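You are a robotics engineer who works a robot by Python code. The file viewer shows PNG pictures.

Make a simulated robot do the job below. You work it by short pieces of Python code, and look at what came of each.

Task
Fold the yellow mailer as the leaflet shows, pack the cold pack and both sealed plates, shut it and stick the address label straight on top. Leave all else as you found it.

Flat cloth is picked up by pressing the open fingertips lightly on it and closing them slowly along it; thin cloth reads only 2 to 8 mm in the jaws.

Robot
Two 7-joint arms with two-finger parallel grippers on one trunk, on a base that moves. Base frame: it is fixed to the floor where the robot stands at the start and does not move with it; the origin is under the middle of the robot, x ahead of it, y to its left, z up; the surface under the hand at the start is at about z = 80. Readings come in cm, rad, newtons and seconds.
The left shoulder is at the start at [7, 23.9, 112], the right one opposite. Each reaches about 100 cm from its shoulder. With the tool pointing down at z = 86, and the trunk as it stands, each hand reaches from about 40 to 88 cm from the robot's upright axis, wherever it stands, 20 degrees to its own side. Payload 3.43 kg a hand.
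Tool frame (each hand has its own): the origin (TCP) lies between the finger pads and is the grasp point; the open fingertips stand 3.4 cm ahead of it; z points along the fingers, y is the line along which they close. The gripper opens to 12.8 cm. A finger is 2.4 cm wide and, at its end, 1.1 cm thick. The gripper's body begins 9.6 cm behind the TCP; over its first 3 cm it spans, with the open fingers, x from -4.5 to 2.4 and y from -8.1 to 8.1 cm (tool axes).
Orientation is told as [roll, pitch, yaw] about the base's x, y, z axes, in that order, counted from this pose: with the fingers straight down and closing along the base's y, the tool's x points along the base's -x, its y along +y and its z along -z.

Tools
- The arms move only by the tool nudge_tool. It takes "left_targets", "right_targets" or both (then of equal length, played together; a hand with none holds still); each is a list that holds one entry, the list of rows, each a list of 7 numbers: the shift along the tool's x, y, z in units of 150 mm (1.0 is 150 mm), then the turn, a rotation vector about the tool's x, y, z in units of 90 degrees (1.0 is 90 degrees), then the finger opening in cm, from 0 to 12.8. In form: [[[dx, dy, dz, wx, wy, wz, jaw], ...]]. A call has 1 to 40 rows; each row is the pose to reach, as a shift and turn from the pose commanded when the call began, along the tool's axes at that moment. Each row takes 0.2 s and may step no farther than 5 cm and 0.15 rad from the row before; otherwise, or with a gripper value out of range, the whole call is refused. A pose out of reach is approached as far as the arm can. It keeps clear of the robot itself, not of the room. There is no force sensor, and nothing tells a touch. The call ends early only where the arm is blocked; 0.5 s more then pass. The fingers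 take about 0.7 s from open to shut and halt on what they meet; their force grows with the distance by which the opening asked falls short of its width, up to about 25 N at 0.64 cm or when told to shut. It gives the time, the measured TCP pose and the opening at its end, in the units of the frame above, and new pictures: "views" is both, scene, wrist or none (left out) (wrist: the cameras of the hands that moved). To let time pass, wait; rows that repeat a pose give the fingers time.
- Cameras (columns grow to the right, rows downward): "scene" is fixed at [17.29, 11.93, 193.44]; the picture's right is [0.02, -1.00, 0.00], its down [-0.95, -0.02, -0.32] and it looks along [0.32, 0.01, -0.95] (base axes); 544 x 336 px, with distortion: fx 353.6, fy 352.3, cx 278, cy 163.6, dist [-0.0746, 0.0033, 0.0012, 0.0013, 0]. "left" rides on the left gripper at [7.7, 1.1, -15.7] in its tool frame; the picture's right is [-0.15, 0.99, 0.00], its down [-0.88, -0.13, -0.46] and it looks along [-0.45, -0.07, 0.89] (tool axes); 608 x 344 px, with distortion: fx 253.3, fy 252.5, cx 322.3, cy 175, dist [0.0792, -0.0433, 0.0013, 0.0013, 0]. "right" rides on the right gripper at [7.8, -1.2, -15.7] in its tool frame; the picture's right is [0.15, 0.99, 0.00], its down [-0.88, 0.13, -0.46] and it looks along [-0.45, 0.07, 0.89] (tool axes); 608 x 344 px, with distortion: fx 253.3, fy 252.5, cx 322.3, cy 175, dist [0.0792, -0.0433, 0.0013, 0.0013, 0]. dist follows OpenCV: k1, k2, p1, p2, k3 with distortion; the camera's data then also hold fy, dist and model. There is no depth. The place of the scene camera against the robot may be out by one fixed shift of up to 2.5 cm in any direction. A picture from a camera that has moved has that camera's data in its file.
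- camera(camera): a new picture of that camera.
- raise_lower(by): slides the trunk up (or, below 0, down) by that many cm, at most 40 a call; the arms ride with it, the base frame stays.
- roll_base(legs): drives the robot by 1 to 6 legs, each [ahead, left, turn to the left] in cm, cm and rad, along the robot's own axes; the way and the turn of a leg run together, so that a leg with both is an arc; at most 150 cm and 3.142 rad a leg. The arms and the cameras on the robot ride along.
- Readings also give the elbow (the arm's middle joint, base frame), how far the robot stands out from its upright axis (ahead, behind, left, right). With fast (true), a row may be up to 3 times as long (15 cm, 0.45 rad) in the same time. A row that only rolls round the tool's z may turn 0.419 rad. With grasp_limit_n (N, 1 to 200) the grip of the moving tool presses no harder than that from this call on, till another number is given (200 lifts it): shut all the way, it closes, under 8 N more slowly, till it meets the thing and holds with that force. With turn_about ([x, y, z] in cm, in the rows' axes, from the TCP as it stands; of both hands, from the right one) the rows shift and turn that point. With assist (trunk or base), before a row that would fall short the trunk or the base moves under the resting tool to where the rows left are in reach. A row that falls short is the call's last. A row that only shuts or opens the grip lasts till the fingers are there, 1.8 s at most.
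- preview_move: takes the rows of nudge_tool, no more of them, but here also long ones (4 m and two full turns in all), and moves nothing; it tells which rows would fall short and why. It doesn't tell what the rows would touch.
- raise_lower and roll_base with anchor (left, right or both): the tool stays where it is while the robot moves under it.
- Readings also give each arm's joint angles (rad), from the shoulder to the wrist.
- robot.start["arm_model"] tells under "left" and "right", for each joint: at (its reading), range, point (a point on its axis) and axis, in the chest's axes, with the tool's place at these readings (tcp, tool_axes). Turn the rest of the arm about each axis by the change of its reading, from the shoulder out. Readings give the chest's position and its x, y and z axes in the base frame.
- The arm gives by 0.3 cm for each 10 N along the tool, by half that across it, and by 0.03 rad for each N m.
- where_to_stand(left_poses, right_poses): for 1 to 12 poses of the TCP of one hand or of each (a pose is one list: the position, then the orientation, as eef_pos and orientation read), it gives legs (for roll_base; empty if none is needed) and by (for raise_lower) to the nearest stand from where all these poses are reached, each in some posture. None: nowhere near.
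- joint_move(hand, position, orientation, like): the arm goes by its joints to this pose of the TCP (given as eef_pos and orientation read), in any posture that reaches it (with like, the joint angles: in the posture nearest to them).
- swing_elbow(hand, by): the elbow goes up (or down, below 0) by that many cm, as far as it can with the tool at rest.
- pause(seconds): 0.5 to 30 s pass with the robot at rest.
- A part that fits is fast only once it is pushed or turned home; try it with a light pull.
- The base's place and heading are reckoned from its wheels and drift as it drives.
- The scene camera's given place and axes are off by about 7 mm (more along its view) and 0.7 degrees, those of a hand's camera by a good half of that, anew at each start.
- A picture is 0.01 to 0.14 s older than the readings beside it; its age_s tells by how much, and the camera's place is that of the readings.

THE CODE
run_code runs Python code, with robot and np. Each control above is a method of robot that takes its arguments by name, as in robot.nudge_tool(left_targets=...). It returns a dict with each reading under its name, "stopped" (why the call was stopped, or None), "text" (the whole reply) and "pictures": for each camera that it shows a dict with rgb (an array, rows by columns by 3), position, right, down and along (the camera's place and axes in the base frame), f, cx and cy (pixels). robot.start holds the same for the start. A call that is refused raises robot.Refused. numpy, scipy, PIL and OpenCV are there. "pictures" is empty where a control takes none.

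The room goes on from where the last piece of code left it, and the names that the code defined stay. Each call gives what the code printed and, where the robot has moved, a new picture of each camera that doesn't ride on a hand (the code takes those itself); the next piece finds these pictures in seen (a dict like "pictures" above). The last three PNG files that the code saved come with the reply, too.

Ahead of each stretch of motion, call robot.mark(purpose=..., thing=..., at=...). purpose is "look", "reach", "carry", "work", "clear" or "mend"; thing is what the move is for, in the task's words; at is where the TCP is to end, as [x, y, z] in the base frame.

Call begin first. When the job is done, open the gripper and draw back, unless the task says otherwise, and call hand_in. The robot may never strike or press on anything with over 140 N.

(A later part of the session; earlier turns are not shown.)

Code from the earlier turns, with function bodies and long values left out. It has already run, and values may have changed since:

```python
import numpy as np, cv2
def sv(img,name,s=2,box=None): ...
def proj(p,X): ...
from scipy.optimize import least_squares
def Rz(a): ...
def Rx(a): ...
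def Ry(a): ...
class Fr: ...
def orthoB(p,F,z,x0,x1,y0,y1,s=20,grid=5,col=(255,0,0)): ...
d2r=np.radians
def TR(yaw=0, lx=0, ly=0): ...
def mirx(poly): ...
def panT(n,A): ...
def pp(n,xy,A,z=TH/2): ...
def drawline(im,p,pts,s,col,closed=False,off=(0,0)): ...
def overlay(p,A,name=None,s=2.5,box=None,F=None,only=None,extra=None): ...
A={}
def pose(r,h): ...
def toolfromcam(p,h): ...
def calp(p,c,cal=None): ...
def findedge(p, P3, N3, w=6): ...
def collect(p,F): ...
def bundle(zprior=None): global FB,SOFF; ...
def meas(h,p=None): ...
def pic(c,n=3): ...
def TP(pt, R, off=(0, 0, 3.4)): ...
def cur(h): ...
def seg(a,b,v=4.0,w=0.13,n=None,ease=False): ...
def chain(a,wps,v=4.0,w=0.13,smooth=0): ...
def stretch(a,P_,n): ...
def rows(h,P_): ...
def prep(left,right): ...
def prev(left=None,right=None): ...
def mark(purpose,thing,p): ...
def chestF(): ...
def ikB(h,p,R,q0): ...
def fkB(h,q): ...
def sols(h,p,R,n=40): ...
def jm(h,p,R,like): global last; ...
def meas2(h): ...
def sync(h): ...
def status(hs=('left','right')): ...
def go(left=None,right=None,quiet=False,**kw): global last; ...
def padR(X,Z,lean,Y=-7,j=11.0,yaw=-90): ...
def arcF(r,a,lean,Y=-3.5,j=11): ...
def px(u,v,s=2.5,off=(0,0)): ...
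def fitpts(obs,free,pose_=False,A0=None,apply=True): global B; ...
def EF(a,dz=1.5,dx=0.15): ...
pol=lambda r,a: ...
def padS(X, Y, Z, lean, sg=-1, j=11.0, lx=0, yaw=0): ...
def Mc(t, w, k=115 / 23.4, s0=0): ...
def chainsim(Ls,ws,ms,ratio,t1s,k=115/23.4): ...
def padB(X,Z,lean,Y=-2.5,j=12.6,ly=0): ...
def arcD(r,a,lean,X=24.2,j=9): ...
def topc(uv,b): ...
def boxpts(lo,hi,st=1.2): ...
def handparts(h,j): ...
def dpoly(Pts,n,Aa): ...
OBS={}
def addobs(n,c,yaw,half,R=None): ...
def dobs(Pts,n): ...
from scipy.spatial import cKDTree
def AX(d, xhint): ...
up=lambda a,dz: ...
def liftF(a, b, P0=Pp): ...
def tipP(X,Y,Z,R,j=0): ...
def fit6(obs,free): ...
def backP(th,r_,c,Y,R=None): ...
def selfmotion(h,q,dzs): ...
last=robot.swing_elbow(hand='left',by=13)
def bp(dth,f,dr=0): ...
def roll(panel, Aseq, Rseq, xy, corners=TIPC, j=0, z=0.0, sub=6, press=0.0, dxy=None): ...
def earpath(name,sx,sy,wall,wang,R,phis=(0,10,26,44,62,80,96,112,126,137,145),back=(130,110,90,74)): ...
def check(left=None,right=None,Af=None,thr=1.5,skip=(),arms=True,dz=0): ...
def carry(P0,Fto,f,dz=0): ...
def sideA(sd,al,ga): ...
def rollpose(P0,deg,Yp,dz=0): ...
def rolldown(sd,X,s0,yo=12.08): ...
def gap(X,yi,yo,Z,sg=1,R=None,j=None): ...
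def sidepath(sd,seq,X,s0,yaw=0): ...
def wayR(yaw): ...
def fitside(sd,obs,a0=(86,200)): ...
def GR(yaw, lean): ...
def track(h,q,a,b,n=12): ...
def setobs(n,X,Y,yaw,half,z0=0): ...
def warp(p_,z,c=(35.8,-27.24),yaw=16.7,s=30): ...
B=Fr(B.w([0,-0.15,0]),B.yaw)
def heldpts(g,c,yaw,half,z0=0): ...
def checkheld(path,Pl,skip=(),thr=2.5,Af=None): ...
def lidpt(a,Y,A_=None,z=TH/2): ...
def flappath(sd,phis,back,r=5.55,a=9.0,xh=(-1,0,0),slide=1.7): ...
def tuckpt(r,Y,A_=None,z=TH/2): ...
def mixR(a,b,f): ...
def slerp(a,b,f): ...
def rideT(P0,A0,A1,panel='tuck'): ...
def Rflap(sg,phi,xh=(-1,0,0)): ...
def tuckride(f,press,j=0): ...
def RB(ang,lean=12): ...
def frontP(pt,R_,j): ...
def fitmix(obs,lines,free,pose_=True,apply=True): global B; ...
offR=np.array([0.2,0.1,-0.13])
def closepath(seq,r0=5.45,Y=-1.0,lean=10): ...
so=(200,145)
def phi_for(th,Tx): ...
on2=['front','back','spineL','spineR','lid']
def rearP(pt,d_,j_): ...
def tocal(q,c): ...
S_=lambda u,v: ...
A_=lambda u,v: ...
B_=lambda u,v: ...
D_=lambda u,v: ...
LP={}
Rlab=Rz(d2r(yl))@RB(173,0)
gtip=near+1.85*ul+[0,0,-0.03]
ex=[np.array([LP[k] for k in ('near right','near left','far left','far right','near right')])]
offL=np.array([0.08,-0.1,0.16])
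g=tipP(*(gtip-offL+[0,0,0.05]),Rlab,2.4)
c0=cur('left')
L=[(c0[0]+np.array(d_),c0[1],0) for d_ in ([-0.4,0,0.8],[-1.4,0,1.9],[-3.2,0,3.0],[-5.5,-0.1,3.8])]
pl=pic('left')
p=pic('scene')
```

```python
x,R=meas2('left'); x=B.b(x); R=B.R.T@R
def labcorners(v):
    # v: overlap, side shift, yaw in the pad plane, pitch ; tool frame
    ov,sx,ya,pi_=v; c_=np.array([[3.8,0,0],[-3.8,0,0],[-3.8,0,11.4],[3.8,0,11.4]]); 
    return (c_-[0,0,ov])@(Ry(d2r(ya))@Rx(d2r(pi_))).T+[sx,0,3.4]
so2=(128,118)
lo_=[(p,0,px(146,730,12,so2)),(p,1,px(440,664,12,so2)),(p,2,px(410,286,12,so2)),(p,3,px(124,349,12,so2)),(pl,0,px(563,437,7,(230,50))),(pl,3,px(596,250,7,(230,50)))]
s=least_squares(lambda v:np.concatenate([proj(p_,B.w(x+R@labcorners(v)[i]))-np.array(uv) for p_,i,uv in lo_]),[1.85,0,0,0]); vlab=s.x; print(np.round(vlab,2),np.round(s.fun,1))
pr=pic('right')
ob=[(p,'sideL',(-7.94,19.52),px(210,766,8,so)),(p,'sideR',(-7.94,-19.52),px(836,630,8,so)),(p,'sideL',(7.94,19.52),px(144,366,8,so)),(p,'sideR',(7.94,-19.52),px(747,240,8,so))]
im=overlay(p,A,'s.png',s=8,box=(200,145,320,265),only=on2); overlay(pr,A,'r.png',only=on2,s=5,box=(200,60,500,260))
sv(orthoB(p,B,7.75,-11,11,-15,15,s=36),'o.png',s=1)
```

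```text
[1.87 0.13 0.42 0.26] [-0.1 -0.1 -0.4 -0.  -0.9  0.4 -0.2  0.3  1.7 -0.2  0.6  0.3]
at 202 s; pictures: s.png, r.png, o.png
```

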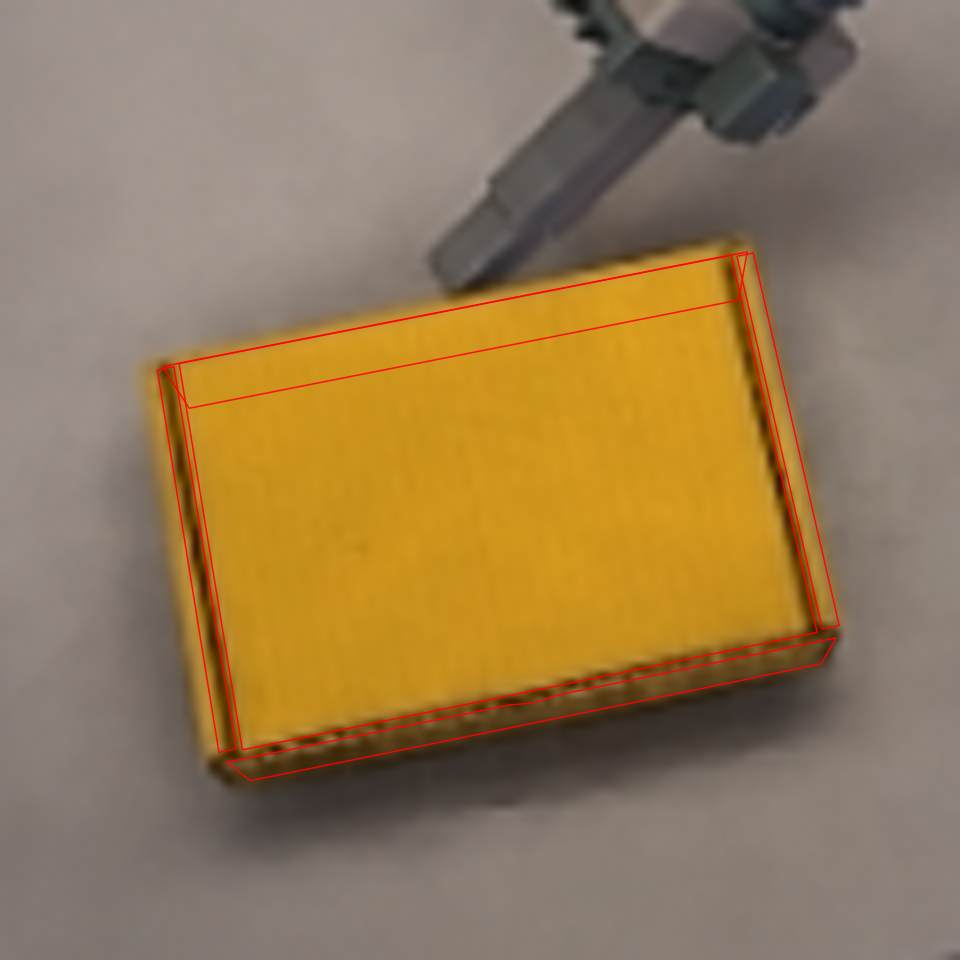

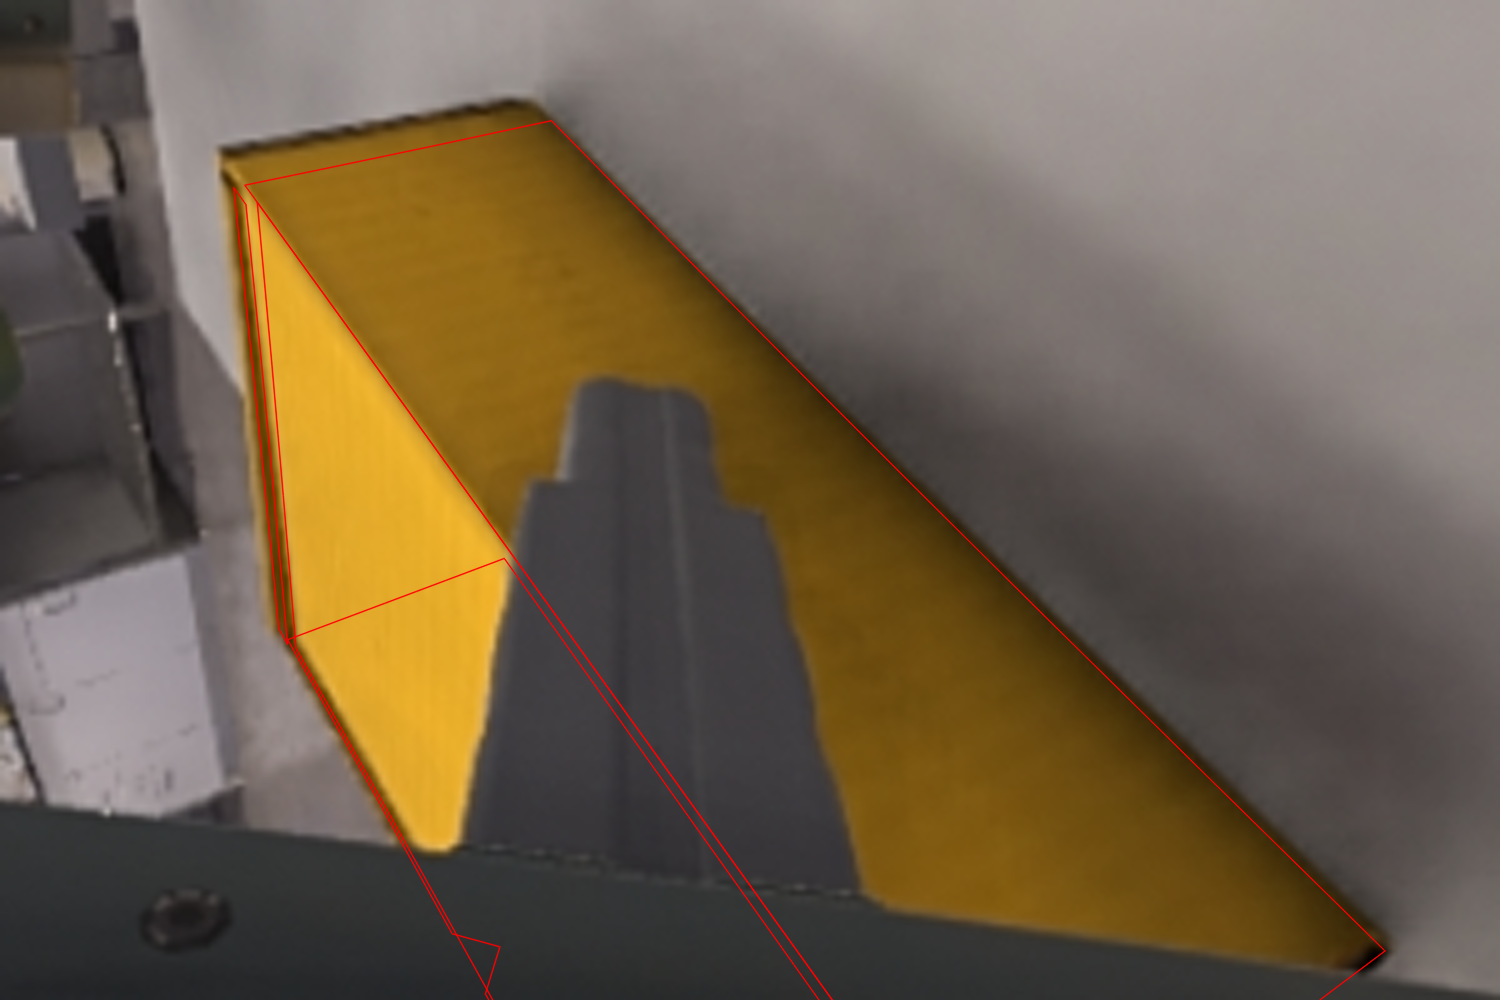

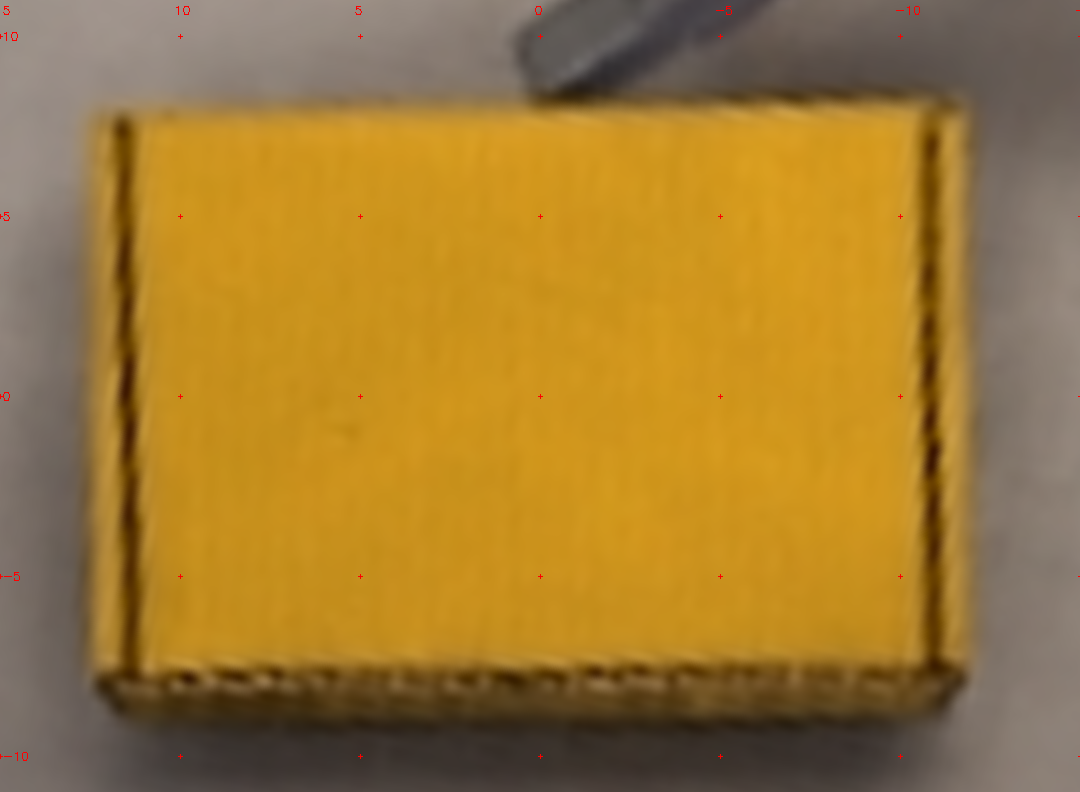

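```python
B=Fr(B.w([0.2,0.3,0]),B.yaw+d2r(0.75)); A.update(back=91,lid=89.3,front=90,tuck=90)
del OBS['label']; OBS.pop('cold',None)
LC_=labcorners(vlab); farm=LC_[2:].mean(0); Rin=Ry(d2r(vlab[2]))@Rx(d2r(vlab[3]))
HLab=np.array([LC_[0]+(LC_[1]-LC_[0])*u+(LC_[3]-LC_[0])*v for u in np.linspace(0,1,6) for v in np.linspace(0,1,8)])
def labP(X,Y,Z,tilt,j=0,yaw=0):
    R_=Rz(d2r(yaw))@RB(180-tilt,0)@Rin.T; return (np.array([X,Y,Z])-R_@farm-offL,R_,j)
c0=cur('left'); c1=cur('right'); print(np.round(c0[0]+c0[1]@farm,1))
L=chain(c0,[labP(19.5,25,10.6,8.5),labP(10,10,10.2,11),labP(6,1.5,9.7,12)+(2.5,),labP(5.75,-0.6,8.4,12)+(1.6,)],v=4.0,smooth=1)
R180=TR(180,0,0)
Rr=chain(c1,[tipP(10.6,-1.2,9.5,slerp(c1[1],R180,0.2)),tipP(9,-1,12.6,slerp(c1[1],R180,0.65)),tipP(5.2,-0.7,12.3,R180)],v=3.0,w=0.12,smooth=1)
print(len(L),len(Rr)); check(left=L,right=Rr,thr=2.0); checkheld(L,HLab); prev(left=L,right=Rr)
```

```text
[26.9 31.   9.8]
14 9
14 rows: left/arm/table 0.3@13; left/f-/front 1.6@13; left/f-/lid 1.4@13; left/f-/tuck 1.6@13; left/body/front 1.7@5; left/body/fearL 1.7@5; left/body/sideL 1.6@5; left/body/spineL 1.9@5; left/body/innerL 1.9@5; right/f-/back 1.0@0; right/f-/lid 1.0@0; right/f+/back 1.0@0; right/f+/lid 1.0@0; hands 6.7@10
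left q end [ 0.49  0.25 -1.62  2.27 -0.96 -1.89 -0.34] min [ 0.49  0.25 -1.99  2.17 -0.96 -1.98 -0.34] max [ 1.15  0.98 -1.62  2.42 -0.64 -1.39  0.43]
right q end [ 1.9   0.18 -2.12  1.77 -1.32  1.05  1.42] min [ 1.38  0.15 -2.19  1.3  -1.32  0.93  0.25] max [ 1.94  0.48 -1.77  1.77 -0.69  1.06  1.42]
held: back 2.0@13; lid 0.5@13; dustL 2.5@9; sideL 2.2@8; spineL 2.3@8; innerL 2.4@8
14 rows; every row is in reach
at 202 s; pictures: scene
```

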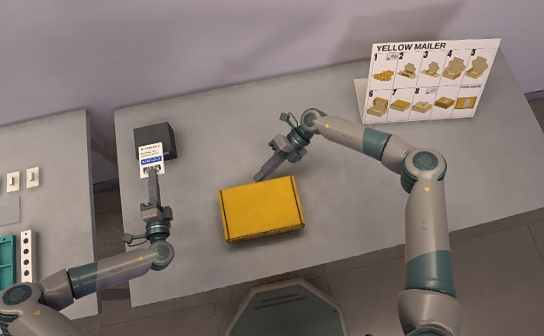

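```python
L=chain(c0,[labP(17,27.5,11.2,9),labP(8,17,11,11),labP(5.9,3,10.0,12)+(2.5,),labP(5.75,-0.6,8.4,12)+(1.6,)],v=4.0,smooth=1)
e_=labP(5.75,-0.6,7.75,12); back=[e_]+[(e_[0]+np.array(d_),e_[1],1.0) for d_ in ([-1.2,0,0.2],[-2.6,0,0.5],[-3.5,2,1.5],[-3,7,4])]
q=np.array(last['left_joint angles']); c_,Rc=chestF()
for i,(p_,R_,_) in enumerate(L+back):
    q,e1,e2,pts=ikB('left',p_,R_,q)
    if i%2==0 or i>=len(L): print(i,np.round(q,2),round(e1,2),'elbow',np.round(B.b(pts[3]@Rc.T+c_),0),'wrist',np.round(B.b(pts[5]@Rc.T+c_),0))
check(left=L+back,thr=2.0); prev(left=L+back)
print(B.b(np.array(last['left_elbow'])), B.b(np.array(last['chest position'])))
```

```text
0 [ 0.9   1.04 -1.68  2.19 -0.66 -1.29  0.3 ] 0.0 elbow [-23.  59.  28.] wrist [-13.  30.  15.]
2 [ 0.59  1.04 -1.41  2.37 -0.71 -1.34  0.1 ] 0.0 elbow [-28.  59.  23.] wrist [-19.  27.  16.]
4 [ 0.32  0.89 -1.19  2.47 -0.77 -1.4  -0.15] 0.0 elbow [-32.  55.  16.] wrist [-24.  22.  17.]
6 [ 0.06  0.65 -1.    2.49 -0.86 -1.36 -0.44] 1.49 elbow [-38.  48.   8.] wrist [-27.  17.  17.]
8 [-0.07  0.43 -0.91  2.49 -0.91 -1.27 -0.64] 0.34 elbow [-43.  39.   3.] wrist [-29.  12.  17.]
10 [-0.07  0.3  -0.97  2.45 -0.99 -1.28 -0.7 ] 0.0 elbow [-44.  34.   2.] wrist [-29.   8.  17.]
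12 [-0.08  0.19 -1.02  2.38 -1.06 -1.29 -0.73] 0.0 elbow [-44.  29.   1.] wrist [-30.   3.  17.]
14 [-0.09  0.13 -1.05  2.31 -1.11 -1.27 -0.7 ] 0.0 elbow [-45.  27.   1.] wrist [-30.   1.  16.]
16 [-0.09  0.12 -1.06  2.26 -1.14 -1.26 -0.67] 0.0 elbow [-45.  26.   1.] wrist [-30.  -0.  15.]
17 [-0.11  0.12 -1.07  2.28 -1.16 -1.26 -0.67] 0.0 elbow [-46.  26.   1.] wrist [-31.  -0.  15.]
18 [-0.14  0.12 -1.1   2.29 -1.19 -1.27 -0.68] 0.0 elbow [-47.  26.   1.] wrist [-33.  -0.  16.]
19 [-0.16  0.16 -1.09  2.36 -1.19 -1.27 -0.7 ] 0.0 elbow [-48.  28.   1.] wrist [-34.   2.  17.]
20 [-0.19  0.22 -0.99  2.49 -1.08 -1.25 -0.8 ] 0.5 elbow [-49.  31.   1.] wrist [-33.   6.  19.]
21 rows: left/arm/table -2.4@19; left/f-/front 0.4@17; left/f-/lid 0.5@17; left/f-/tuck 0.5@17; left/f+/lid 1.9@16; right/f-/back 0.2@0; right/f-/lid 0.7@0; right/f+/back 0.2@0; right/f+/lid 1.1@0; hands 12.1@16; left/IK -1.5@6
left q end [ 0.29  0.38 -1.48  2.49 -1.07 -1.78 -0.52] min [ 0.29  0.24 -2.    2.19 -1.11 -1.96 -0.52] max [ 1.15  1.02 -1.48  2.49 -0.65 -1.39  0.44]
21 rows; left hand would fall short: row 7 (row 7: joint 4 at its end (1 is at the shoulder); short by 1.1 cm and 0.0 rad; another posture of the arm reaches the last pose; with assist the robot looks for a place from which the rows are in reach)
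[-18.41149791  57.97416365  32.41      ] [-49.58658735   0.36976192  43.3       ]
at 202 s; pictures: scene
```

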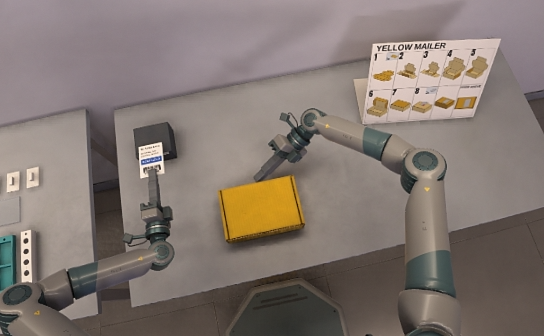

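```python
hd=last['robot x, y, heading'][2]; fw=B.R.T@np.array([np.cos(hd),np.sin(hd),0])*10; print(fw)
def sh10(P_): return (P_[0]+fw,P_[1],P_[2])
L=chain(c0,[labP(22,25,11.6,9),labP(17.5,12,12,11),sh10(labP(5.75,-0.6,11.8,12))],v=4.0,smooth=1)
Rr=chain(c1,[tipP(11.5,-1.5,10,slerp(c1[1],R180,0.2)),tipP(14,-1.2,14.8,slerp(c1[1],R180,0.62)),sh10(tipP(5.2,-0.7,15.0,R180))],v=3.0,w=0.135,smooth=1)
print(len(L),len(Rr)); check(left=L,right=Rr,thr=2.5); checkheld(L,HLab,thr=3.5); prev(left=L,right=Rr)
D_,n_=prep(L,Rr)
print('label to right hand',min(cKDTree(HLab@a[1].T+a[0]).query(np.concatenate(list(handparts('right',0).values()))@b[1].T+b[0])[0].min() for a,b in zip(D_['left'],D_['right'])))
q=np.array(last['left_joint angles'])
for p_,R_,_ in L: q,e1,e2,pts=ikB('left',p_,R_,q)
for p_,R_,_ in [sh10(b_) for b_ in back]:
    q,e1,e2,pts=ikB('left',p_,R_,q); print(np.round(q,2),round(e1,2),'elbow after roll',np.round(B.b(pts[3]@Rc.T+c_)-fw,0))
```

```text
[ 9.9989131  -0.14743433  0.        ]
10 9
10 rows: left/body/front 1.9@9; left/body/lid 1.4@4; left/body/tuck 1.9@8; left/body/fearL 1.8@4; left/body/dustL 1.4@4; left/body/sideL 1.2@4; left/body/spineL 1.2@4; left/body/innerL 1.2@4; right/f-/back 1.5@0; right/f-/lid 1.5@0; right/f+/back 1.5@0; right/f+/lid 1.5@0; hands 7.2@8
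left q end [ 0.89  0.26 -1.71  2.2  -0.55 -1.96 -0.07] min [ 0.89  0.26 -1.98  2.19 -0.61 -1.96 -0.07] max [ 1.16  0.96 -1.71  2.35 -0.53 -1.41  0.41]
right q end [ 1.87  0.13 -2.11  1.41 -1.16  1.16  1.09] min [ 1.38  0.12 -2.12  1.29 -1.16  1.03  0.24] max [ 1.88  0.48 -1.76  1.43 -0.69  1.16  1.09]
held: disp 3.3@0; bar 3.3@0
10 rows; every row is in reach
label to right hand 2.89877273817008
[ 0.15  0.13 -0.99  2.12 -0.92 -1.28 -0.63] 0.0 elbow after roll [-45.  27.   1.]
[ 0.13  0.13 -1.    2.15 -0.94 -1.29 -0.64] 0.0 elbow after roll [-45.  27.   1.]
[ 0.1   0.13 -1.02  2.18 -0.97 -1.3  -0.65] 0.0 elbow after roll [-46.  27.   1.]
[ 0.09  0.16 -1.    2.25 -0.95 -1.32 -0.68] 0.0 elbow after roll [-47.  28.   1.]
[ 0.08  0.24 -0.91  2.37 -0.84 -1.32 -0.75] 0.0 elbow after roll [-47.  32.   1.]
at 202 s; pictures: scene
```

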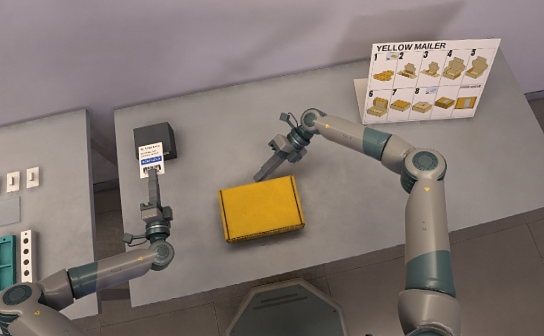

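```python
np.set_printoptions(precision=2, suppress=True)
print('L'); 
for p in L: print(p[0], p[2], p[1][:,2])
print('Rr')
for p in Rr: print(p[0], p[2], p[1][:,2])
print(cur('left'), cur('right'))
print(vlab, offL, offR)
```

```text
L
[11.59 27.85 12.44] 0.0 [ 0.99  0.   -0.14]
[ 9.48 24.9  13.25] 0.0 [ 0.99 -0.01 -0.15]
[ 8.04 21.75 13.66] 0.0 [ 0.99 -0.01 -0.16]
[ 6.93 18.5  13.87] 0.0 [ 0.99 -0.01 -0.17]
[ 5.83 15.25 14.08] 0.0 [ 0.98 -0.01 -0.18]
[ 4.89 12.01 14.24] 0.0 [ 0.98 -0.01 -0.19]
[ 4.29  8.81 14.3 ] 0.0 [ 0.98 -0.01 -0.19]
[ 3.87  5.62 14.3 ] 0.0 [ 0.98 -0.01 -0.19]
[ 3.44  2.44 14.31] 0.0 [ 0.98 -0.01 -0.2 ]
[ 3.01 -0.75 14.31] 0.0 [ 0.98 -0.01 -0.2 ]
Rr
[11.43 -3.42  9.96] 0.0 [-0.33  0.71 -0.62]
[12.36 -3.57 12.11] 0.0 [-0.3   0.65 -0.7 ]
[13.   -3.39 13.76] 0.0 [-0.26  0.59 -0.77]
[13.49 -3.05 15.16] 0.0 [-0.22  0.51 -0.83]
[13.98 -2.71 16.56] 0.0 [-0.18  0.43 -0.88]
[14.41 -2.33 17.64] 0.0 [-0.14  0.34 -0.93]
[14.72 -1.86 18.1 ] 0.0 [-0.09  0.23 -0.97]
[14.96 -1.36 18.25] 0.0 [-0.04  0.12 -0.99]
[15.2  -0.85 18.4 ] 0.0 [-0.  0. -1.]
(array([14.03, 30.7 , 11.43]), array([[-0.01,  0.12,  0.99],
       [ 1.  ,  0.  ,  0.01],
       [-0.  ,  0.99, -0.12]]), 0) (array([10.35, -3.12,  7.55]), array([[ 0.93, -0.  , -0.36],
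       [ 0.29, -0.58,  0.76],
       [-0.21, -0.82, -0.54]]), 0.0)
[1.87 0.13 0.42 0.26] [ 0.08 -0.1   0.16] [ 0.2   0.1  -0.13]
at 202 s; pictures: none, as the robot has not moved
```

```python
ps=pic('scene'); pl=pic('left'); pr=pic('right')
from PIL import Image
Image.fromarray(ps['rgb']).resize((1088,672),Image.LANCZOS).save('/tmp/s.png')
Image.fromarray(pl['rgb']).resize((1216,688),Image.LANCZOS).save('/tmp/l.png')
Image.fromarray(pr['rgb']).resize((1216,688),Image.LANCZOS).save('/tmp/r.png')
print(fw, farm, Rin)
check(left=L,right=Rr,thr=3.0)
checkheld(L,HLab,thr=4)
print(OBS)
```

```text
[10.   -0.15  0.  ] [ 0.2  -0.04 12.93] [[ 1.    0.    0.01]
 [ 0.    1.   -0.  ]
 [-0.01  0.    1.  ]]
10 rows: left/body/front 1.9@9; left/body/lid 1.4@4; left/body/tuck 1.9@8; left/body/fearL 1.8@4; left/body/dustL 1.4@4; left/body/sideL 1.2@4; left/body/spineL 1.2@4; left/body/innerL 1.2@4; right/f-/back 1.5@0; right/f-/lid 1.5@0; right/f+/back 1.5@0; right/f+/lid 1.5@0; hands 7.2@8
left q end [ 0.89  0.26 -1.71  2.2  -0.55 -1.96 -0.07] min [ 0.89  0.26 -1.98  2.19 -0.61 -1.96 -0.07] max [ 1.16  0.96 -1.71  2.35 -0.53 -1.41  0.41]
right q end [ 1.87  0.13 -2.11  1.41 -1.16  1.16  1.09] min [ 1.38  0.12 -2.12  1.29 -1.16  1.03  0.24] max [ 1.88  0.48 -1.76  1.43 -0.69  1.16  1.09]
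held: disp 3.3@0; bar 3.3@0
{'disp': (array([61.2 , 56.17, 83.64]), array([[ 0.97, -0.26,  0.  ],
       [ 0.26,  0.97,  0.  ],
       [ 0.  ,  0.  ,  1.  ]]), array([5.8 , 5.8 , 3.66])), 'leaf': (array([ 82.67, -35.57,  92.56]), array([[ 0.11,  0.54, -0.83],
       [-0.99,  0.06, -0.1 ],
       [ 0.  ,  0.84,  0.54]]), array([20.93, 14.76,  0.3 ])), 'bar': (array([55.38, 54.75, 87.01]), array([[ 0.97, -0.26,  0.  ],
       [ 0.26,  0.97,  0.  ],
       [ 0.  ,  0.  ,  1.  ]]), array([0.33, 5.  , 0.33]))}
at 202 s; pictures: s.png, l.png, r.png
```

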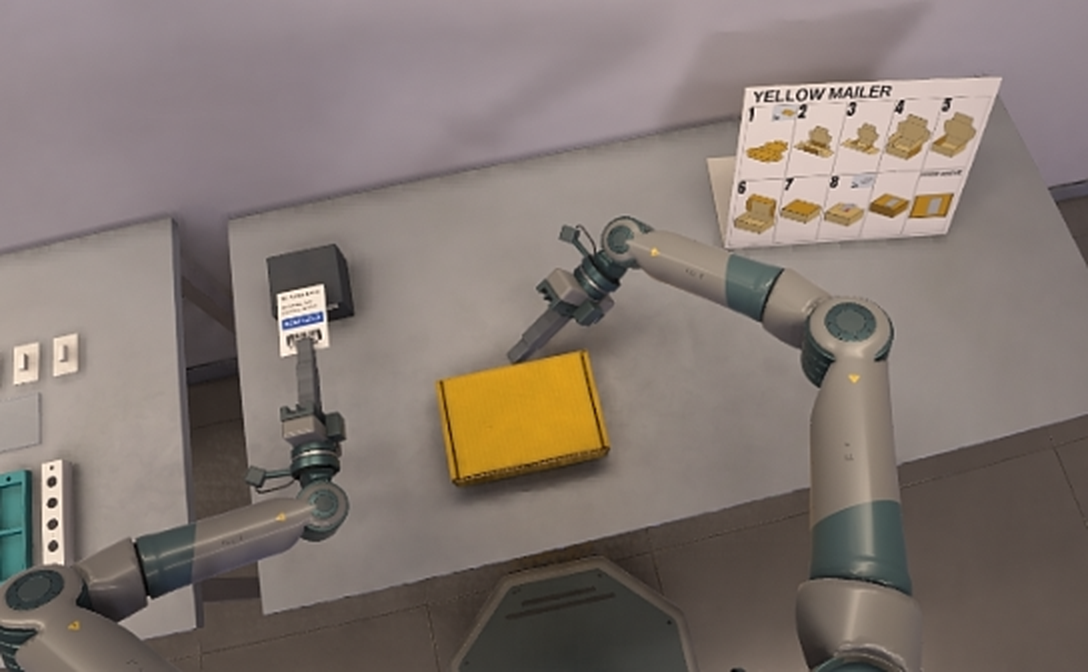

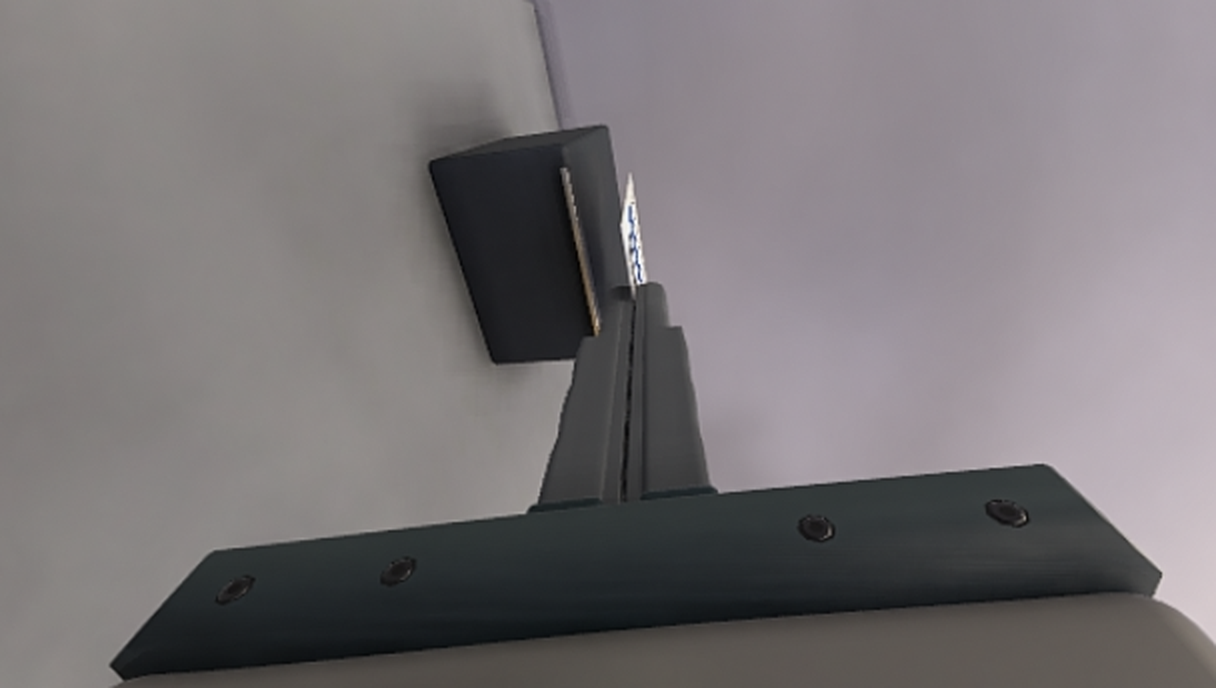

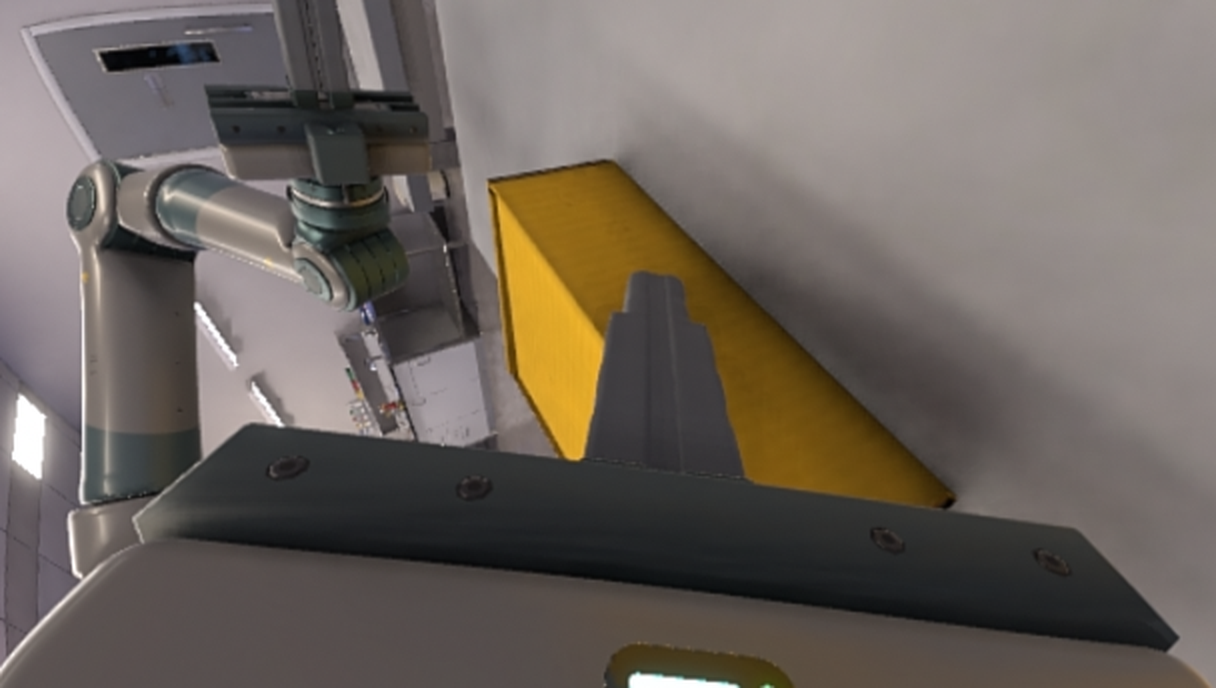

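```python
im=Image.fromarray(ps['rgb']).crop((405,80,490,122)).resize((85*14,42*14),Image.BICUBIC); im.save('/tmp/z.png')
import glob,os
print(sorted(glob.glob('/tmp/*.png'),key=os.path.getmtime)[:200])
```

```text
['/tmp/s.png', '/tmp/l.png', '/tmp/r.png', '/tmp/z.png']
at 202 s; pictures: z.png
```

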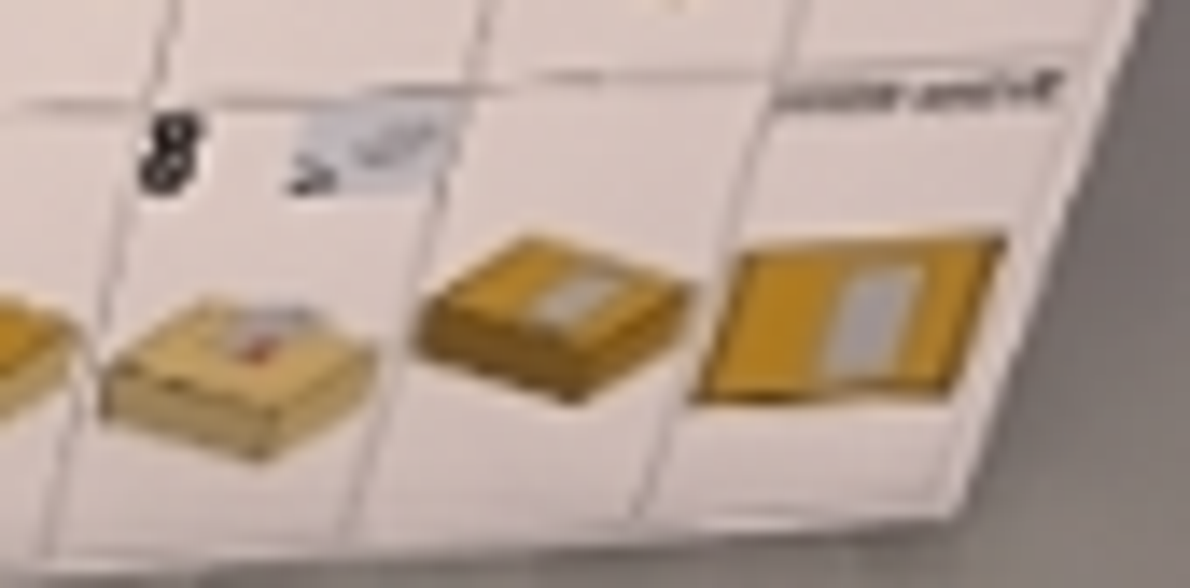

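```python
dzs=[0.2,0.5,0.8,0.9,0.9,0.8,0.6,0.5,0.3,0.0]
L2=[(p[0]+[0,0,d],p[1],p[2]) for p,d in zip(L,dzs)]
check(left=L2,right=Rr,thr=2.5); checkheld(L2,HLab,thr=3)
r=prev(left=L2,right=Rr)
```

```text
10 rows: left/body/front 1.9@9; left/body/lid 1.9@9; left/body/tuck 1.9@9; left/body/dustL 2.3@4; left/body/sideL 2.1@4; left/body/spineL 2.1@4; left/body/innerL 2.1@4; right/f-/back 1.5@0; right/f-/lid 1.5@0; right/f+/back 1.5@0; right/f+/lid 1.5@0; hands 7.2@8
left q end [ 0.89  0.26 -1.71  2.2  -0.55 -1.96 -0.07] min [ 0.89  0.26 -1.98  2.2  -0.6  -1.96 -0.07] max [ 1.16  0.96 -1.71  2.37 -0.52 -1.41  0.41]
right q end [ 1.87  0.13 -2.11  1.41 -1.16  1.16  1.09] min [ 1.38  0.12 -2.12  1.29 -1.16  1.03  0.24] max [ 1.88  0.48 -1.76  1.43 -0.69  1.16  1.09]
held: 
10 rows; every row is in reach
at 202 s; pictures: scene
```

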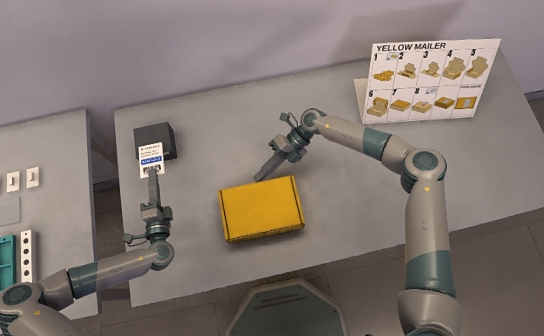

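```python
mark('carry','address label',labP(5.75,-0.6,11.8,12)[0])
r=go(left=L2,right=Rr)
print(r['text'])
```

```text
left tcp [ 3.1  -1.03 14.56] cam-cmd [ 0.08 -0.28  0.25] eef-cmd [ 0.26 -0.15  0.13] rot [ 0. -0.  0.] jaw 0.0 q [ 0.76  0.26 -1.57  2.2  -0.65 -1.88 -0.22]
right tcp [15.06 -0.59 18.41] cam-cmd [-0.13  0.25  0.01] eef-cmd [ 0.12  0.03 -0.13] rot [-0. -0. -0.] jaw 0.0 q [ 1.92  0.09 -2.2   1.41 -1.08  1.08  1.07]
time: 205.4
left_eef_pos: [43.01, 18.93, 94.42]
left_orientation: [1.365, 0.001, -1.323]
left_opening: 0.0
left_joint angles: [0.756, 0.26, -1.567, 2.196, -0.646, -1.876, -0.218]
left_elbow: [18.41, 46.31, 92.73]
right_eef_pos: [54.65, 22.02, 98.25]
right_orientation: [0.005, 0.005, -2.893]
right_opening: 0.0
right_joint angles: [1.922, 0.094, -2.204, 1.412, -1.082, 1.084, 1.068]
right_elbow: [43.48, -6.53, 136.49]
left joints allow a turn about the tool's z of: [2.967, -3.665]
right joints allow a turn about the tool's z of: [2.094, -4.014]
trunk travel left (down, up): [-71.6, 22.4]
robot x, y, heading: [-9.04, 6.55, 0.238]
stands out: [75.5, 29.9, 38.6, 33.4]
chest position: [-8.52, 6.84, 123.61]
chest axes: [[0.9718, 0.2357, -0.0042], [-0.2357, 0.9718, -0.0002], [0.004, 0.0012, 1.0]]
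at 205 s; pictures: scene
```

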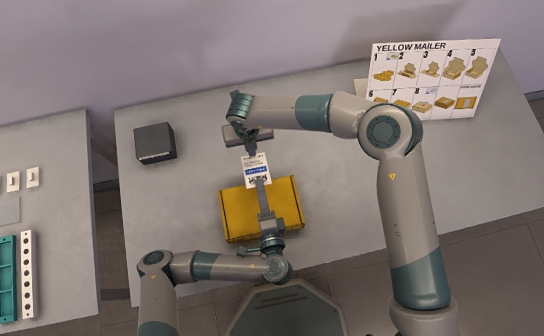

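```python
mark('carry','address label',labP(5.75,-0.6,11.8,12)[0])
last=robot.roll_base(legs=[[-10,0,0]]); print(last['text'])
sync('left'); sync('right'); status()
ps=pic('scene'); pl=pic('left'); pr=pic('right')
Image.fromarray(ps['rgb']).resize((1088,672),Image.LANCZOS).save('/tmp/s.png')
Image.fromarray(pl['rgb']).resize((1216,688),Image.LANCZOS).save('/tmp/l.png')
Image.fromarray(pr['rgb']).resize((1216,688),Image.LANCZOS).save('/tmp/r.png')
```

```text
time: 207.5
left_eef_pos: [33.29, 16.44, 94.58]
left_orientation: [1.365, 0.001, -1.322]
left_opening: 0.0
left_joint angles: [0.756, 0.26, -1.567, 2.197, -0.648, -1.876, -0.218]
left_elbow: [8.97, 43.82, 92.86]
right_eef_pos: [44.99, 19.74, 98.41]
right_orientation: [0.003, 0.003, -2.892]
right_opening: 0.0
right_joint angles: [1.922, 0.098, -2.203, 1.412, -1.08, 1.086, 1.065]
right_elbow: [33.8, -9.12, 136.41]
trunk travel left (down, up): [-71.7, 22.3]
robot x, y, heading: [-18.85, 4.33, 0.237]
stands out: [75.5, 29.9, 38.6, 33.6]
chest position: [-18.27, 4.5, 123.58]
chest axes: [[0.9716, 0.2367, -0.004], [-0.2367, 0.9716, -0.0002], [0.0039, 0.0011, 1.0]]
left tcp [-6.75 -0.92 14.45] cam-cmd [ 0.   -0.01 -0.05] eef-cmd [-0.01  0.03  0.1 ] rot [ 0.  0. -0.] jaw 0.0 q [ 0.76  0.26 -1.57  2.2  -0.65 -1.88 -0.22]
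right tcp [ 5.26 -0.54 18.56] cam-cmd [-0.05  0.03  0.05] eef-cmd [ 0.09 -0.05 -0.09] rot [-0.  0. -0.] jaw 0.0 q [ 1.92  0.1  -2.2   1.41 -1.08  1.09  1.06]
at 207 s; pictures: scene, s.png, l.png, r.png
```

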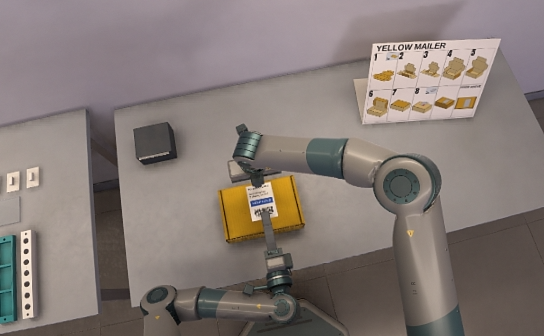

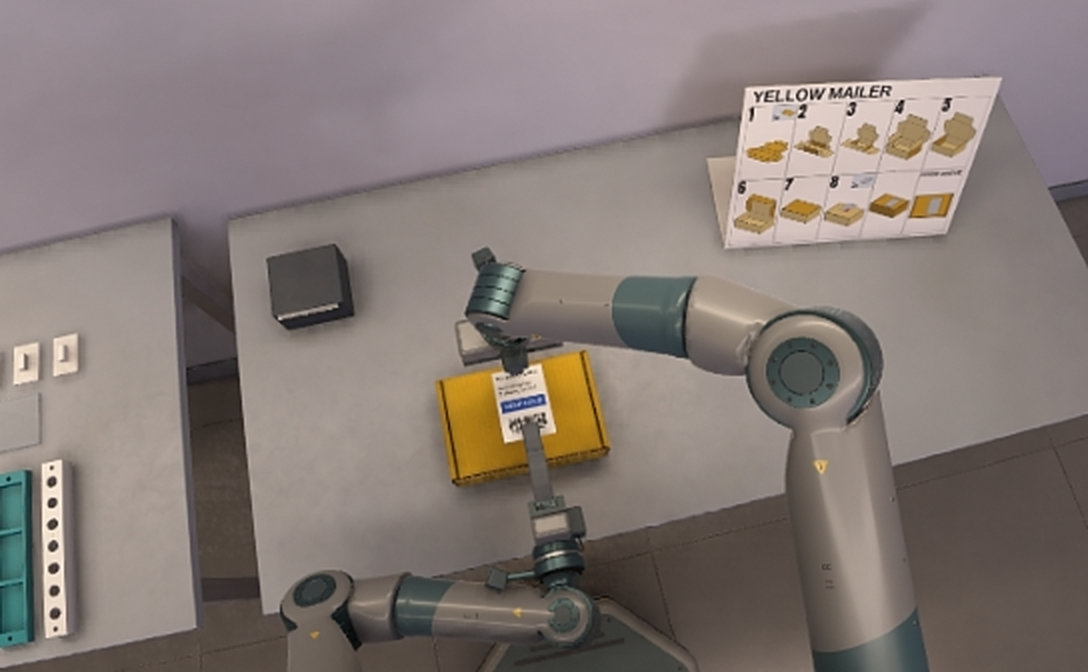

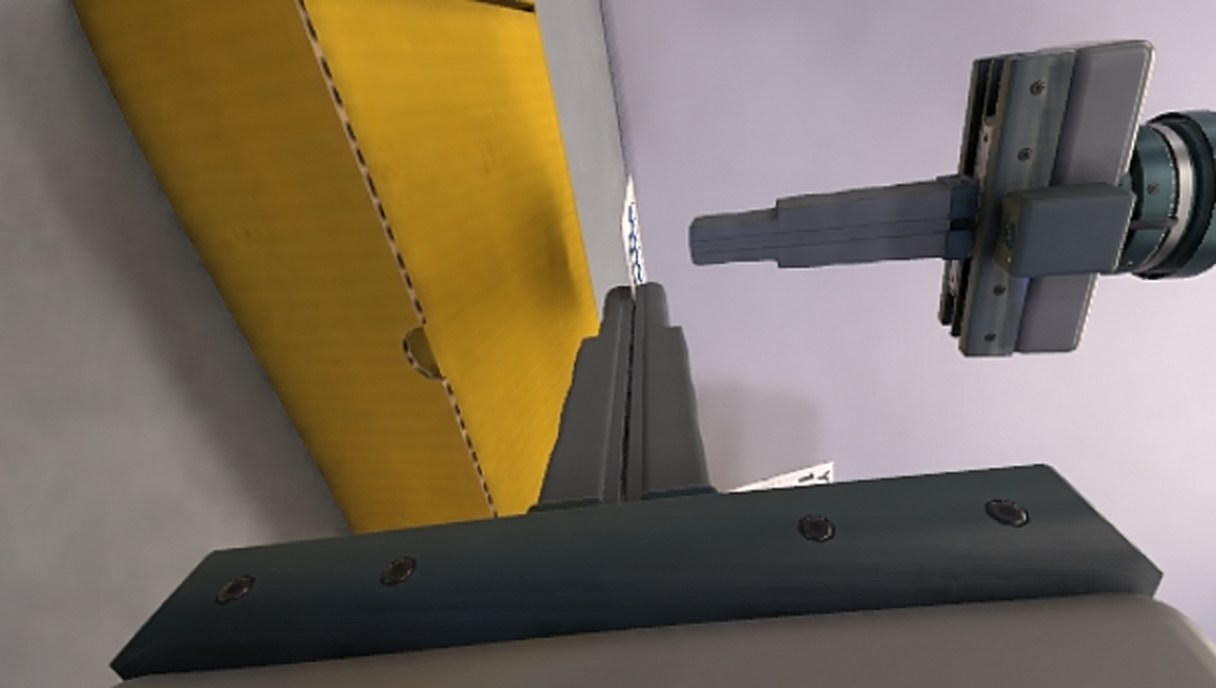

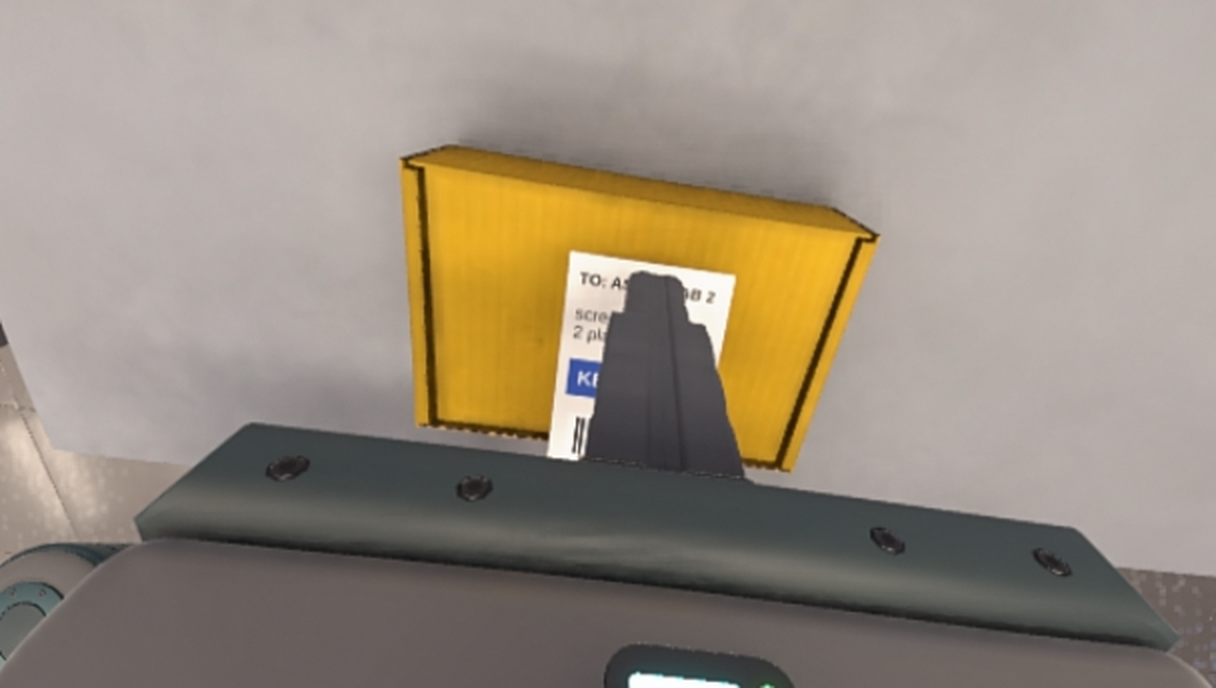

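```python
def labB(v=None):
    p_,R_,_=cur('left'); x,Rw=meas2('left'); 
    return labcorners(vlab if v is None else v)@(B.R.T@Rw).T+B.b(x)
C=labB(); print(C)
ex=[np.r_[C,C[:1]]]
overlay(ps,A,'/tmp/s.png',s=8,box=(205,160,320,255),only=on2,extra=ex)
overlay(pr,A,'/tmp/r.png',s=4.5,box=(185,55,455,250),only=on2,extra=ex)
overlay(pl,A,'/tmp/l.png',s=3.3,box=(20,0,400,280),only=on2,extra=ex)
```

```text
[[-5.26  3.   14.2 ]
 [-5.23 -4.6  14.18]
 [ 5.91 -4.55 11.79]
 [ 5.89  3.05 11.81]]
at 207 s; pictures: s.png, r.png, l.png
```

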